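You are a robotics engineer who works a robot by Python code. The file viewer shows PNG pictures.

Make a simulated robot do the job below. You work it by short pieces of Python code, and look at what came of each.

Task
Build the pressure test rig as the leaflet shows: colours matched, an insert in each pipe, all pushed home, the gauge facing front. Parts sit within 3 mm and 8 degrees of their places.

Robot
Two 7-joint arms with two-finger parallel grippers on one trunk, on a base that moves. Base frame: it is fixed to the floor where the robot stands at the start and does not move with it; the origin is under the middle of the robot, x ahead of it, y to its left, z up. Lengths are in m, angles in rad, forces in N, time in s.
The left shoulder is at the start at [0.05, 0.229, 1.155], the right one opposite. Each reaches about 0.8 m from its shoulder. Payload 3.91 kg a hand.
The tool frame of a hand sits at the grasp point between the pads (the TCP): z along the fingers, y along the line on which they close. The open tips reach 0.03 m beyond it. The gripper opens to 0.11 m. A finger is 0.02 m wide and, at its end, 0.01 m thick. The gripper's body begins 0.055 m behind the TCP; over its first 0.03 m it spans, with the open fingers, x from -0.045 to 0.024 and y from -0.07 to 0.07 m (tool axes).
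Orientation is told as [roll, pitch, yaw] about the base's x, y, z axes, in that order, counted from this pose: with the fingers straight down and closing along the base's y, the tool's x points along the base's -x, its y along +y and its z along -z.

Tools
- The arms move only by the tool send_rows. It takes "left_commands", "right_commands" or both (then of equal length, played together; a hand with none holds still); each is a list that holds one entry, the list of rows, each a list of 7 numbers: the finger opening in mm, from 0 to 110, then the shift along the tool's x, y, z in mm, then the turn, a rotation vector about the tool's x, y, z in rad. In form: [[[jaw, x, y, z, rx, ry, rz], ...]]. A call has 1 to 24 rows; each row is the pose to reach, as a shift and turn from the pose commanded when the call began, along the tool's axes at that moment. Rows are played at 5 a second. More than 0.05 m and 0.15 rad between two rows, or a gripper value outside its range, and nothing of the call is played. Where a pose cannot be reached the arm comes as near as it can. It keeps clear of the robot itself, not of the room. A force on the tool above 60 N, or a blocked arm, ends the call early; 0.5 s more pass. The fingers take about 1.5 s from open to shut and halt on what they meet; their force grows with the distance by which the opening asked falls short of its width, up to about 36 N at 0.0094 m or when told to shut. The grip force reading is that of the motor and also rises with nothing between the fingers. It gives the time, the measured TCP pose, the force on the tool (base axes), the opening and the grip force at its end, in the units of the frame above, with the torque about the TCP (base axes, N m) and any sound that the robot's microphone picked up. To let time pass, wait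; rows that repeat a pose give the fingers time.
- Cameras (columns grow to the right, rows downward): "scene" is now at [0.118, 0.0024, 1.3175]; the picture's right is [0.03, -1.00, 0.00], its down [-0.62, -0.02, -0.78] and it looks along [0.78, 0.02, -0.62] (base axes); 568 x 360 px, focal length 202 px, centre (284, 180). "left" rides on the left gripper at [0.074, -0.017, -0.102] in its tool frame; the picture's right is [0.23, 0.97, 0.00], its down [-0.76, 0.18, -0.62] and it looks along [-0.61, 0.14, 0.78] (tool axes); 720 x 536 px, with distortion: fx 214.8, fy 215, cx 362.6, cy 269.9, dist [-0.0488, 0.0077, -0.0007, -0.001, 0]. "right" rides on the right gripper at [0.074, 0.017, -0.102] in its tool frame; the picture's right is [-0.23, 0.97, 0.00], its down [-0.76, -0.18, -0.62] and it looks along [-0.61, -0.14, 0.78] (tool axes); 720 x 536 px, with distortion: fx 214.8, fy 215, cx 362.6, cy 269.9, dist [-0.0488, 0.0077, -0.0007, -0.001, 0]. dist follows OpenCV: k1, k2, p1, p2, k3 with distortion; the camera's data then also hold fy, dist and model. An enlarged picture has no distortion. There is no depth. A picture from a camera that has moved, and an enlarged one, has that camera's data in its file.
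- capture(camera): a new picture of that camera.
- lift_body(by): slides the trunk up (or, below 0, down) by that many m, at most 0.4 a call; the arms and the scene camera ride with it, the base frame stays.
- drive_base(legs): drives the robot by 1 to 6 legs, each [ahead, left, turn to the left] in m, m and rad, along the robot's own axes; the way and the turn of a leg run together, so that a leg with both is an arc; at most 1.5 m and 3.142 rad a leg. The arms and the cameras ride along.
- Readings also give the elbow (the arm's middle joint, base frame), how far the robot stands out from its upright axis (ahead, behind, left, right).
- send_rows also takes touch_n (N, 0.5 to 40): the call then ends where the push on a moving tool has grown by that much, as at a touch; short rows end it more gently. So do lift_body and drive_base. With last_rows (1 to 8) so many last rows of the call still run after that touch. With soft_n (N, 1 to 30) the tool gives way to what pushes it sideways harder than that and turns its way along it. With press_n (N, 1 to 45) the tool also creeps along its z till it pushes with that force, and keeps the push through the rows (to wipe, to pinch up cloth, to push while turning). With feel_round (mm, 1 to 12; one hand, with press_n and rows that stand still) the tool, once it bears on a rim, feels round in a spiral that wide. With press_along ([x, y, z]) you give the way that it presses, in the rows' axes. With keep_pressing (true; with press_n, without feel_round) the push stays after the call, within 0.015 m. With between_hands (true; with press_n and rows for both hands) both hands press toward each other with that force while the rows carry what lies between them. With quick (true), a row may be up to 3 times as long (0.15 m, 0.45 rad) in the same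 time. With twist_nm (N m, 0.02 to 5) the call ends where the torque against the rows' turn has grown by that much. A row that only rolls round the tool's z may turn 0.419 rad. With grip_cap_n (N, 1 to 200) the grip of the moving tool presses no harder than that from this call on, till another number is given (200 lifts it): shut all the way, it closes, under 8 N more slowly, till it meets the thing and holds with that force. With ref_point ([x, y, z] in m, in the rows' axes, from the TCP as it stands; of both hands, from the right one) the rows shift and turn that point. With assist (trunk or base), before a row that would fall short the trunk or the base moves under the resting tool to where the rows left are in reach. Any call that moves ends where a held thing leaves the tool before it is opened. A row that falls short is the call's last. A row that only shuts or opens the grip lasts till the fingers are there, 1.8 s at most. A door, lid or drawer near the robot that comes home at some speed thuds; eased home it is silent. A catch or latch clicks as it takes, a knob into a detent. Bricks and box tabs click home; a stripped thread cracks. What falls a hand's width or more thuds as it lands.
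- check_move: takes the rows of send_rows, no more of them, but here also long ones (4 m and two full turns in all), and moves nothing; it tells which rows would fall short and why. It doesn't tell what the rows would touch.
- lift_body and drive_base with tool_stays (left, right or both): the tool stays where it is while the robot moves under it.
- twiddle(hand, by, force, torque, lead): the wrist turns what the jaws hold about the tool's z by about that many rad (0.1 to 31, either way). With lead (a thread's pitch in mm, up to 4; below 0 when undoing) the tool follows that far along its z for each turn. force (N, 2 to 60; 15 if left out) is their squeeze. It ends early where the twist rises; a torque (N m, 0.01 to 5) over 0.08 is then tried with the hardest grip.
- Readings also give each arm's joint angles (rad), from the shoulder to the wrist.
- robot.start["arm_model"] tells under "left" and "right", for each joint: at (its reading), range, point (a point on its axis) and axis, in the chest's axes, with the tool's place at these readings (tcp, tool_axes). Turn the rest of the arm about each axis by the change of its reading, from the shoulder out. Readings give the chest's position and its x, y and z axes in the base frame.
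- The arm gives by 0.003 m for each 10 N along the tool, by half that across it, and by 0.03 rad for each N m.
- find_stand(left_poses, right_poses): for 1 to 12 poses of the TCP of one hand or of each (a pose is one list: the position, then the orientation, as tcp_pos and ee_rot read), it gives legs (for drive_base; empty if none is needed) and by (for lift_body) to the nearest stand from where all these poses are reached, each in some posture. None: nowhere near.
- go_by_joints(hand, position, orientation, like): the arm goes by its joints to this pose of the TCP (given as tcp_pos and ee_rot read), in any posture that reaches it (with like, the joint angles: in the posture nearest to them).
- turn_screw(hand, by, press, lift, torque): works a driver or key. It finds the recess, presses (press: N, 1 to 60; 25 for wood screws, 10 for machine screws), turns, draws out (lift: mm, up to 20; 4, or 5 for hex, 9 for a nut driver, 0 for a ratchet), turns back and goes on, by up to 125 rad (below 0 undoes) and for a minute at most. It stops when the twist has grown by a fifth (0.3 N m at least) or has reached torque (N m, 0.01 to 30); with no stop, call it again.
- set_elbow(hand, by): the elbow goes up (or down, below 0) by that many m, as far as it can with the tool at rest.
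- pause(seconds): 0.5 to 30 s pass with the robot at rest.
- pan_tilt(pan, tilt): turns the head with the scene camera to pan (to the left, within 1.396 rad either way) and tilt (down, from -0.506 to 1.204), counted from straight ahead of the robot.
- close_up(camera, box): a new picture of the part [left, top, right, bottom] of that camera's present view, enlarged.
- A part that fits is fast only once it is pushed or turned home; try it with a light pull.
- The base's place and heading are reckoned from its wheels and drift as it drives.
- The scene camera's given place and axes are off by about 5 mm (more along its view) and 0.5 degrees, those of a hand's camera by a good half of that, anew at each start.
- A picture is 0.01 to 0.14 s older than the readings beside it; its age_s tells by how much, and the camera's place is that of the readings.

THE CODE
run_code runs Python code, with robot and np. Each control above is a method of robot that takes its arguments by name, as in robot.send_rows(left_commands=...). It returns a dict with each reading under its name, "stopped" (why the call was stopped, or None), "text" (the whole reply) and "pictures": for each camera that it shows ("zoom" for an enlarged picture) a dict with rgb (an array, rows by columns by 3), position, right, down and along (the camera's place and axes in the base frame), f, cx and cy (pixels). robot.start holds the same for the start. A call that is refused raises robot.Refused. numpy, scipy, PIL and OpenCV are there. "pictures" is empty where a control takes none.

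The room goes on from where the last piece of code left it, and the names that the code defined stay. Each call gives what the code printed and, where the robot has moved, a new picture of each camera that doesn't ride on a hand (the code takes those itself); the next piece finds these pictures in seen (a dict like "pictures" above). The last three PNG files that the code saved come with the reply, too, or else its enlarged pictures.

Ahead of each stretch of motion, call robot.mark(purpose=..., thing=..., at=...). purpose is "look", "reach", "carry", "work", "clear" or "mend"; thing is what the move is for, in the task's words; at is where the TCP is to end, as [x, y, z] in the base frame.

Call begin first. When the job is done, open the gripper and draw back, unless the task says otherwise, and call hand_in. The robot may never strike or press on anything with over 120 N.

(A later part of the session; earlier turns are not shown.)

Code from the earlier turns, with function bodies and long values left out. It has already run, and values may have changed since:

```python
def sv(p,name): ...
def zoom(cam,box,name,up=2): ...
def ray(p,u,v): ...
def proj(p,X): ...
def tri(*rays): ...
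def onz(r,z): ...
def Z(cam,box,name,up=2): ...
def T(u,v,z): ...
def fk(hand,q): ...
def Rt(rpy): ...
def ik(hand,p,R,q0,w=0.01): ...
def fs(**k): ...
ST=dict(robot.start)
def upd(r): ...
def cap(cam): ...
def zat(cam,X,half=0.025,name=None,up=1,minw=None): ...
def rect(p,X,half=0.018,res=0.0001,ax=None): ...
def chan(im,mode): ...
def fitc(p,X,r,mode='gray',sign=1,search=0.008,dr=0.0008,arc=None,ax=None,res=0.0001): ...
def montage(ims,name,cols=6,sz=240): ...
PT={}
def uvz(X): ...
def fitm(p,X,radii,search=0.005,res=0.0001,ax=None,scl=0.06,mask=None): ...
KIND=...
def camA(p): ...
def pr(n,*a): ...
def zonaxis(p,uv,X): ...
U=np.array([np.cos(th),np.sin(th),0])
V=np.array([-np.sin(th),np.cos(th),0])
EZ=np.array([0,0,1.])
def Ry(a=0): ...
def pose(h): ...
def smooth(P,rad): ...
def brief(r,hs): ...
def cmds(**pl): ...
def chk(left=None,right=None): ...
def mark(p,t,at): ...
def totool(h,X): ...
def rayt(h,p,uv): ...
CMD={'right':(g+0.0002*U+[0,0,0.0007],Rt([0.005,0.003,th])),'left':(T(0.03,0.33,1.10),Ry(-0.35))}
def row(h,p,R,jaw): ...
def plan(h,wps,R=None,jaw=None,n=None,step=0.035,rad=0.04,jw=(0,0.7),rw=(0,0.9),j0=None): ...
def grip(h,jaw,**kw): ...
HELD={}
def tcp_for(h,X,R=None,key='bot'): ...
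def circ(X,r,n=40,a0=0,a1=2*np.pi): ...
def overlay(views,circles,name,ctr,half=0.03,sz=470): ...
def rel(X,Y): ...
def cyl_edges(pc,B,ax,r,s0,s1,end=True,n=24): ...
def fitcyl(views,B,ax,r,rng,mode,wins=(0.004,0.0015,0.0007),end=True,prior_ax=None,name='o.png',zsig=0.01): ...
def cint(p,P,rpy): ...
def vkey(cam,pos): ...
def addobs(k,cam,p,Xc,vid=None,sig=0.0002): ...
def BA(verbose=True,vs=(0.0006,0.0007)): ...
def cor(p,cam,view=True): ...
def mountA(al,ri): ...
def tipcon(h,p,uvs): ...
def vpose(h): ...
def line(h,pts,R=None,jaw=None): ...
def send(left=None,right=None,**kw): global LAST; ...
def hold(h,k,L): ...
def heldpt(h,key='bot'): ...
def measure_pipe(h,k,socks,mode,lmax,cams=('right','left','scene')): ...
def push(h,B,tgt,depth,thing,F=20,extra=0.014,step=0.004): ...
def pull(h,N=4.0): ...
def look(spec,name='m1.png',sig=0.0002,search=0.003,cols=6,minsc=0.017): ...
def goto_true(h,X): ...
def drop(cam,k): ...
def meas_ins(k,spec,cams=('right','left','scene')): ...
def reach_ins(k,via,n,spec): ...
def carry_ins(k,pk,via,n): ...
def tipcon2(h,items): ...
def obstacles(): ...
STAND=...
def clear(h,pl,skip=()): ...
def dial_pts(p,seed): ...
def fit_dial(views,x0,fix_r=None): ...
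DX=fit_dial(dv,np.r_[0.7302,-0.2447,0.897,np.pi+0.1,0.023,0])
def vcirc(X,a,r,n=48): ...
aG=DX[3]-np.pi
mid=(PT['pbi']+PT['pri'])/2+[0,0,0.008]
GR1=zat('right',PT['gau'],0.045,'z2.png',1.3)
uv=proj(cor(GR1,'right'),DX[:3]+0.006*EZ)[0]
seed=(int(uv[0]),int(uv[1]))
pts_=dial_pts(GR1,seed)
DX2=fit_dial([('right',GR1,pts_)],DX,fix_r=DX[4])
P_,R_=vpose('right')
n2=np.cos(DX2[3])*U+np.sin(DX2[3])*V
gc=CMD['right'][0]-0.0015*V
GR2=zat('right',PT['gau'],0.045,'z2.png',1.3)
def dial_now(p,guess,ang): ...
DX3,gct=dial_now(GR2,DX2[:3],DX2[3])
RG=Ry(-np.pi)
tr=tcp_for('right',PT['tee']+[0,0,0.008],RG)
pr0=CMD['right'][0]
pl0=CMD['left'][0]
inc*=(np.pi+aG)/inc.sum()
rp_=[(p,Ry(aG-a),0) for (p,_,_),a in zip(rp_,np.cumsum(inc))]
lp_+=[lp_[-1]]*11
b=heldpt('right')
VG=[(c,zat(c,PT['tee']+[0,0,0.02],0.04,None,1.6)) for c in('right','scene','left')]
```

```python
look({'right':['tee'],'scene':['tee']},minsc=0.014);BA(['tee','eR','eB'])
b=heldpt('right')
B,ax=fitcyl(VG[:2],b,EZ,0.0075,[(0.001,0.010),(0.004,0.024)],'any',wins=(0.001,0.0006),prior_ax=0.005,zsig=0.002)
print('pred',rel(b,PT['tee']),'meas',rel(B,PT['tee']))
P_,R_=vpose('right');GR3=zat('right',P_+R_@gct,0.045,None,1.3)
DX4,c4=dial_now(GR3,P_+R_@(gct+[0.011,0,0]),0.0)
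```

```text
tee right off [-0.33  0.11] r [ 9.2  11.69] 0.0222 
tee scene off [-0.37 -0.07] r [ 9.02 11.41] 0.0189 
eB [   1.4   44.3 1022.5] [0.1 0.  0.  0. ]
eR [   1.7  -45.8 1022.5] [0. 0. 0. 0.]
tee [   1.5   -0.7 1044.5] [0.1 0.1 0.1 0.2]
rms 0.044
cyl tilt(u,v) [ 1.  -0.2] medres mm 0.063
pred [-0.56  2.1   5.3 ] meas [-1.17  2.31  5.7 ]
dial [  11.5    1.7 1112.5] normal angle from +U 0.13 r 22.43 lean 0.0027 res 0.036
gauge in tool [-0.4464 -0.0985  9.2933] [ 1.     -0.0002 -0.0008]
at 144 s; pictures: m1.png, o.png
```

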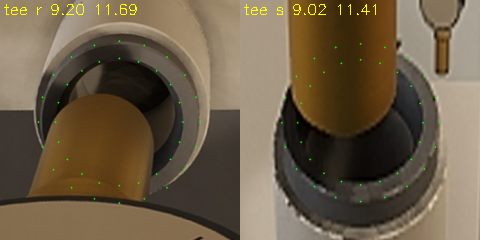

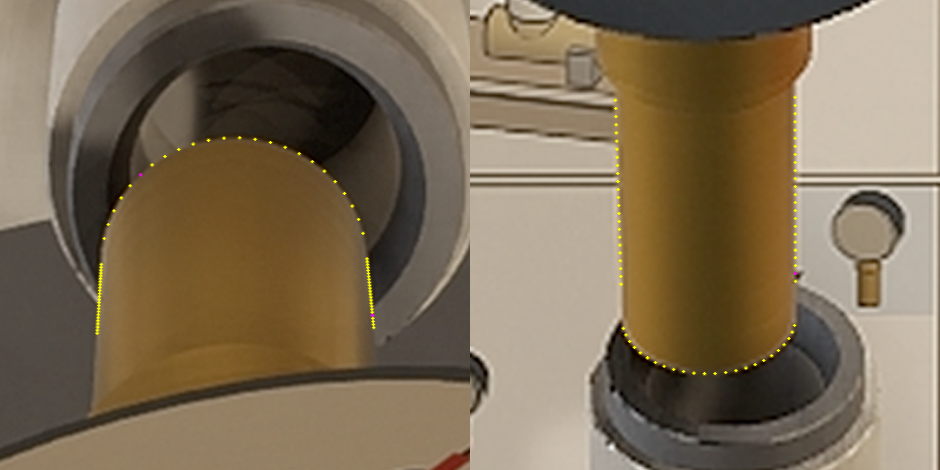

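```python
P_,R_=vpose('right');HELD['right']['bot']=R_.T@(B-P_)
p0=CMD['right'][0];dxy=(PT['tee']-B)*[1,1,0]*0.85
mark('work','gauge',p0+dxy-EZ*0.03)
send(right=line('right',[p0+dxy-EZ*0.002,p0+dxy-EZ*0.003]))
look({'right':['eR','eB','cbo','cro'],'scene':['eR','eB','cbo','cro']},None);BA(False)
b=heldpt('right')
VG=[(c,zat(c,PT['tee']+[0,0,0.02],0.04,None,1.6)) for c in('right','scene')]
B,ax=fitcyl(VG,b,EZ,0.0075,[(0.001,0.010),(0.004,0.024)],'any',wins=(0.001,0.0006),prior_ax=0.005,zsig=0.002)
print('pred',rel(b,PT['tee']),'meas',rel(B,PT['tee']))
```

```text
t=144.6 stop=None
 right uvz=[   0.4   -1.9 1118.4] m-c=[-1.58  0.68 -3.38] rot-c=[-3.  2.  1.] F=[ 0.2 -0.7 -1.1] T=[0.03, -0.01, -0.01] w=0.0488 g=35.8
eR right off [-0.16 -1.03] r [9.05] 0.0205 
eB right off [-0.21 -0.61] r [9.04] 0.0254 
cbo right off [-0.09 -0.51] r [10.04] 0.0283 
cro right off [-0.1  -1.29] r [10.07] 0.03 
eR scene off [0.16 0.05] r [9.] 0.0233 
eB scene off [0.14 0.05] r [9.] 0.0211 
cbo scene off [0.16 0.02] r [9.99] 0.0281 
cro scene off [0.2  0.02] r [10.01] 0.0212 
cyl tilt(u,v) [0.5 1.5] medres mm 0.054
pred [-0.06 -0.11  3.98] meas [-0.21  0.05  3.54]
at 145 s; pictures: scene, o.png
```

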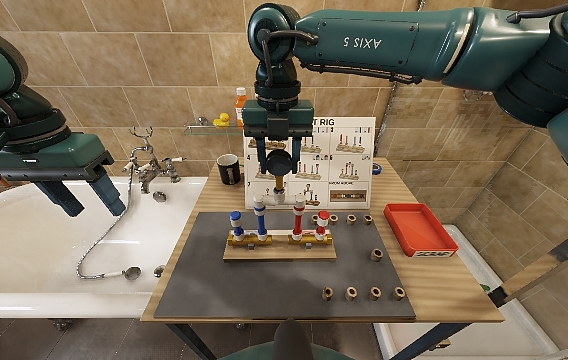

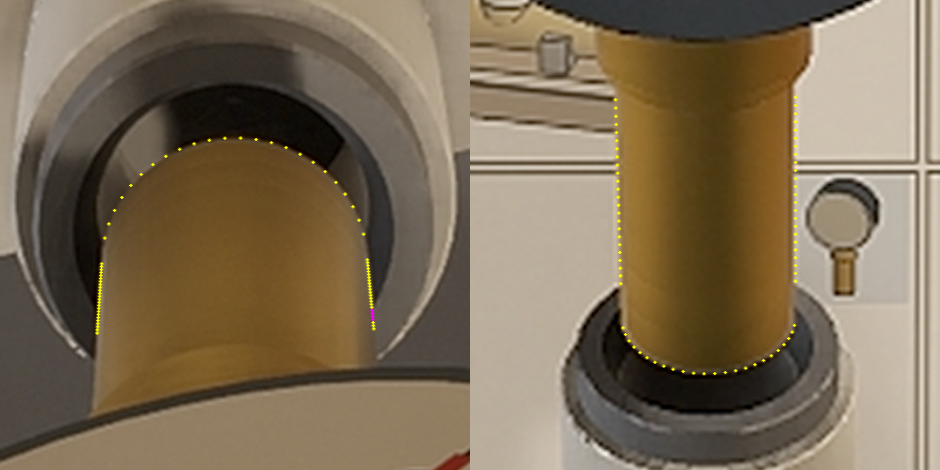

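```python
r,d=push('right',B,PT['tee'],0.024,'gauge',F=20,extra=0.017)
cap('scene');zat('scene',PT['tee']+[0,0,0.01],0.05,'z1.png',2);
```

```text
t=147.2 stop=stopped in row 10 (right hand): the force on the tool changed by as much as
 right uvz=[   2.9   -1.1 1095.4] m-c=[ 0.68  1.57 -0.  ] rot-c=[-4. -3.  1.] F=[ 1.  -0.5  0.1] T=[0.07, -0.08, -0.04] w=0.0488 g=35.9
 heard: snap
depth mm 20.32
at 147 s; pictures: scene, z1.png
```

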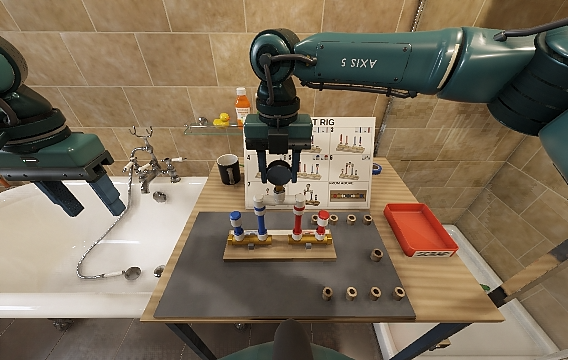

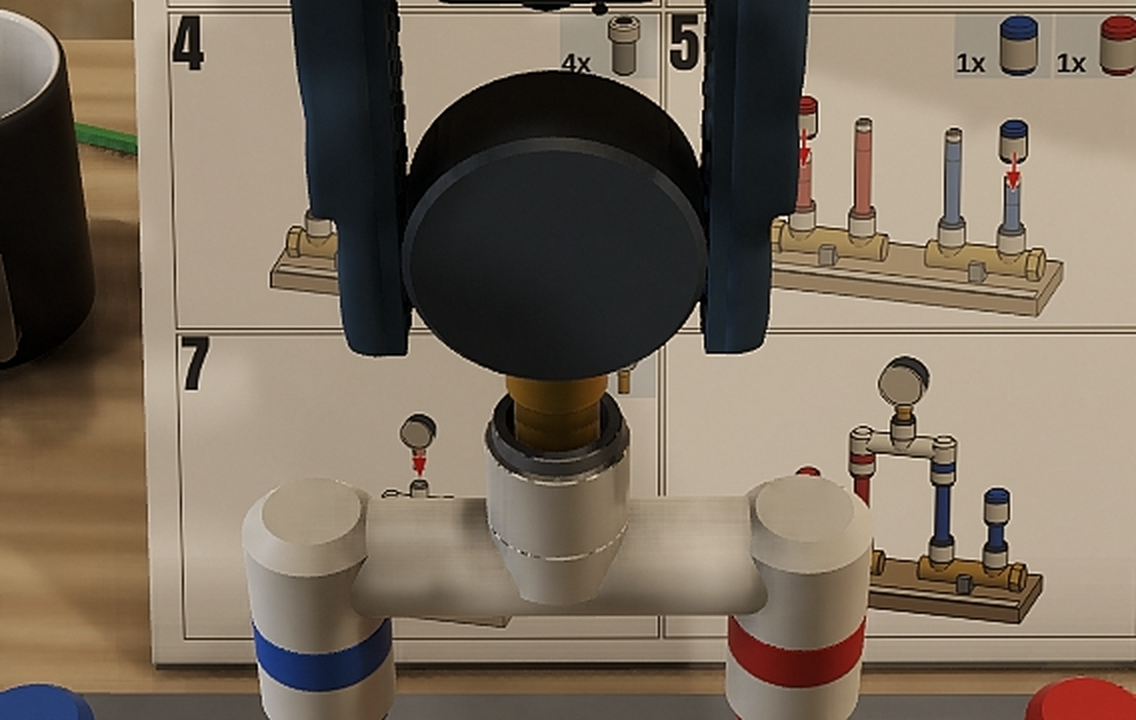

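```python
r=pull('right',3.5)
```

```text
t=147.6 stop=None
 right uvz=[   2.9   -1.1 1095.4] m-c=[ 0.68  1.57 -1.44] rot-c=[-4. -1.  1.] F=[-0.2  0.1 -2.1] T=[0.07, -0.06, -0.01] w=0.0488 g=35.7
pull cmd 1.4 rose 0.01
at 148 s; pictures: scene
```

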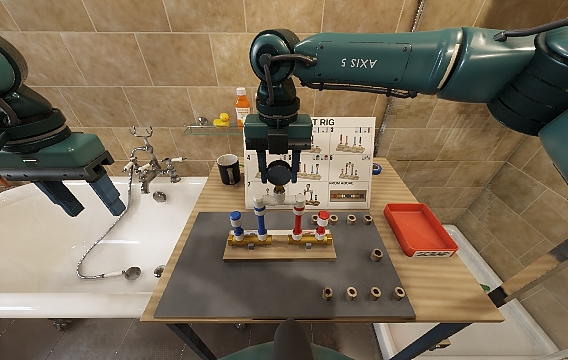

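```python
z0=pose('right')[0][2]
r=send(right=line('right',[CMD['right'][0]+EZ*0.001]))
if pose('right')[0][2]-z0<0.0007 and 'pop' not in r['text']:
    mark('clear','gauge',CMD['right'][0])
    send(right=line('right',[CMD['right'][0]-EZ*0.001]*3,jaw=70))
    look({'right':['eR','eB','cbo','cro'],'scene':['eR','eB','cbo','cro']},None);BA(['eR','eB','cbo','cro'])
    P_,R_=vpose('right');GR4=zat('right',P_+R_@gct,0.06,'z1.png',1.3)
    DX5,c5=dial_now(GR4,P_+R_@(gct+[0.011,0,0]),0.0);print(rel(DX5[:3]-0.011*U,PT['tee']))
```

```text
t=148.0 stop=None
 right uvz=[   2.9   -1.1 1095.4] m-c=[ 0.68  1.57 -2.44] rot-c=[-4. -1.  3.] F=[-0.3 -0.2 -4.8] T=[0.09, -0.08, -0.04] w=0.0488 g=36.0
t=149.6 stop=None
 right uvz=[   1.3   -1.1 1096.5] m-c=[-0.97  1.56 -0.34] rot-c=[-4. -1.  1.] F=[-0.4 -0.1  0.8] T=[0.04, -0.02, 0.0] w=0.07 g=0.1
 right_mean force: [-0.35, 0.01, -0.39]
eR right off [-0.24 -0.21] r [9.03] 0.0193 
eB right off [-0.16 -0.01] r [9.02] 0.0263 
cbo right off [-0.14 -0.08] r [10.02] 0.0285 
cro right off [-0.33 -0.28] r [10.05] 0.03 
eR scene off [0.09 0.01] r [9.02] 0.0212 
eB scene off [ 0.15 -0.03] r [9.02] 0.0222 
cbo scene off [ 0.15 -0.04] r [9.99] 0.0283 
cro scene off [ 0.11 -0.01] r [9.98] 0.022 
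cbo [  1.3 104.3 966.5] [0.1 0.  0.1 0.  0.  0.  0.  0. ]
cro [   1.7 -106.1  966.4] [0.1 0.  0.1 0.  0.1 0.  0.1 0. ]
eB [   1.4   44.2 1022.6] [0.1 0.  0.  0.  0.  0.  0.1 0. ]
eR [   1.6  -45.9 1022.6] [0. 0. 0. 0. 0. 0. 0. 0.]
rms 0.043
dial [  13.    -0.9 1086.3] normal angle from +U 0.2 r 22.43 lean -0.0012 res 0.063
gauge in tool [-0.5184 -0.1311 10.3205] [ 1.     -0.0013 -0.0016]
[ 0.54  0.   41.66]
at 150 s; pictures: scene, z1.png
```

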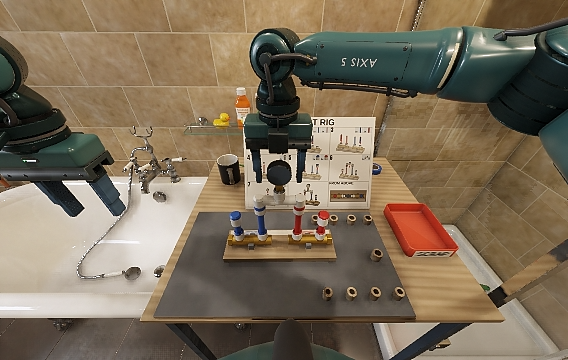

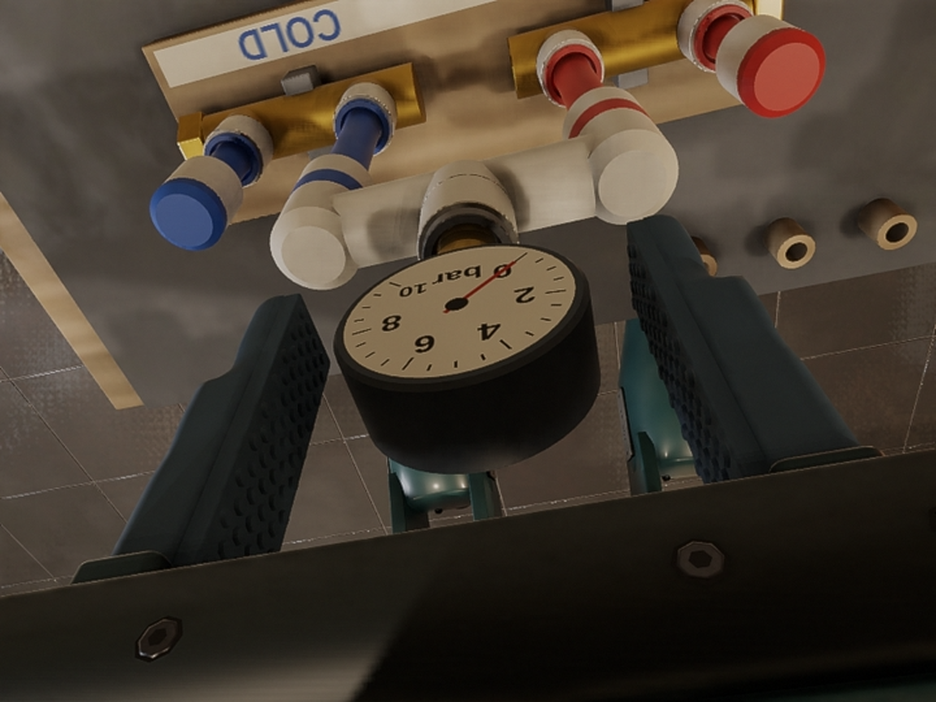

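```python
STAND.append(('tee',1.112,.026))
p0=CMD['right'][0];end=T(-0.11,-0.26,1.11)
rp_=plan('right',[p0-0.085*U+0.025*EZ,end],None,80,rad=0.04,n=13,jw=(0.1,0.8))
clear('right',rp_);chk(right=rp_)
mark('clear','gauge',end)
send(right=rp_)
cap('scene')
Z('scene',[205,150,355,270],'z1.png',2)
look({'scene':['eR','eB','cbo','cro']},None)
Z('scene',[130,100,510,330],'z2.png',2);
```

```text
right 7f- 8f- 20f- 37f- 48f- 54f- 70f- 92body 114body 137f- 153f- 160f- 165f-
every row is in reach
t=152.7 stop=None
 right uvz=[-110.9 -257.8 1109.7] m-c=[-0.88  2.19 -0.3 ] rot-c=[0. 0. 2.] F=[0.2 1.  0.5] T=[-0.02, -0.01, 0.0] w=0.0799 g=0.1
eR scene off [-0.11  0.09] r [9.01] 0.0199 
eB scene off [-0.12  0.07] r [8.98] 0.021 
cbo scene off [-0.07  0.03] r [9.98] 0.0258 
cro scene off [-0.03  0.03] r [9.99] 0.0244
at 153 s; pictures: scene, z1.png, z2.png
```

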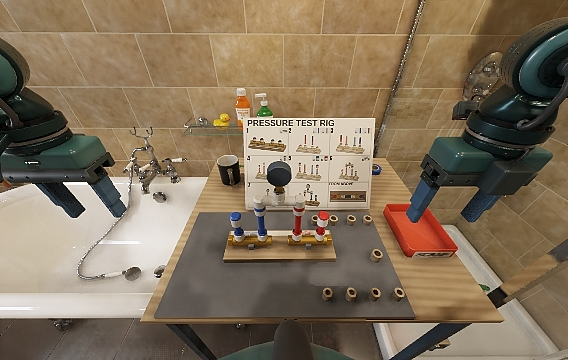

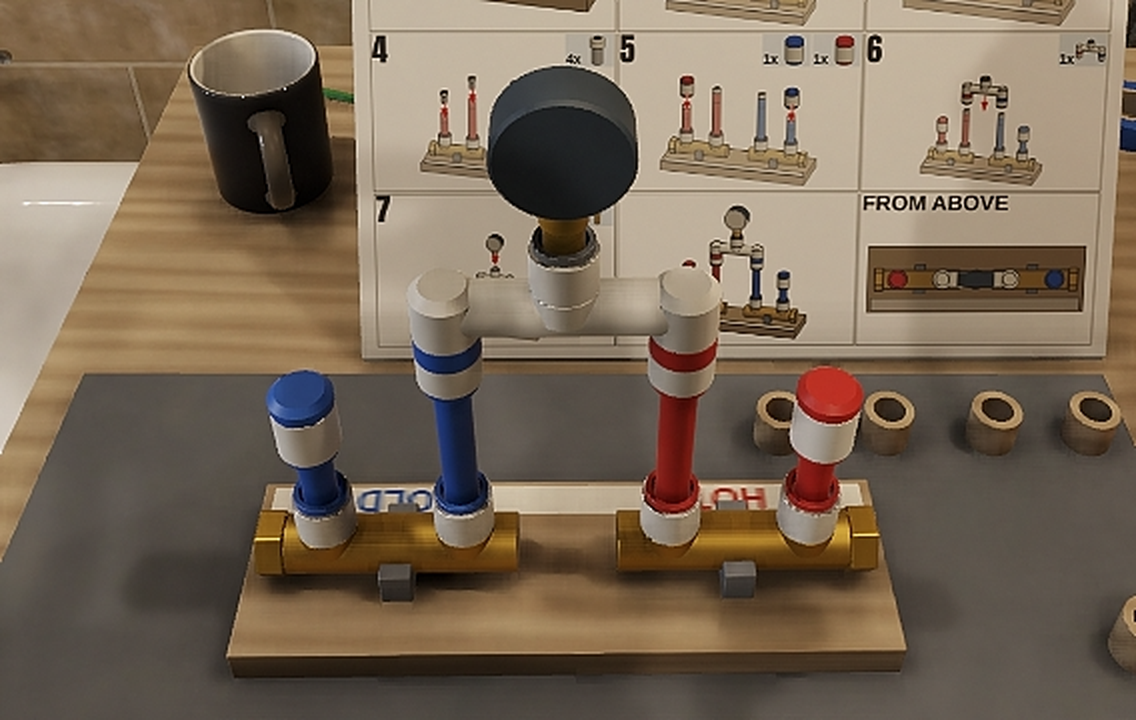

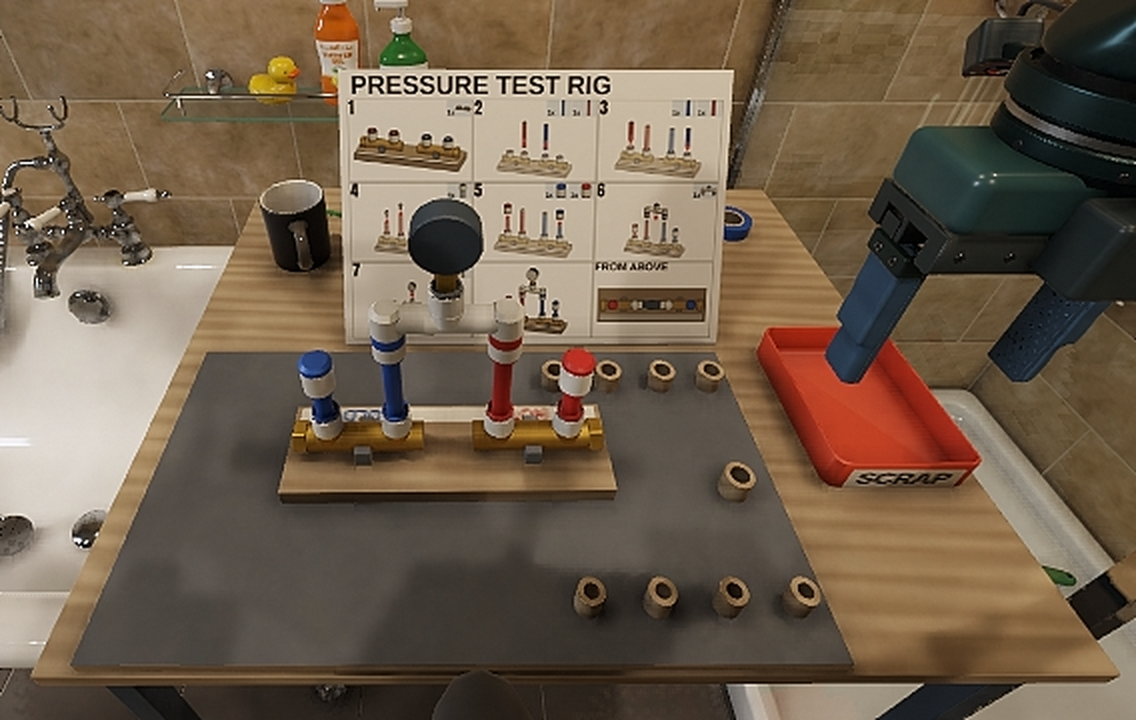

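Request:
hand_in()

```text
Handed in.
```

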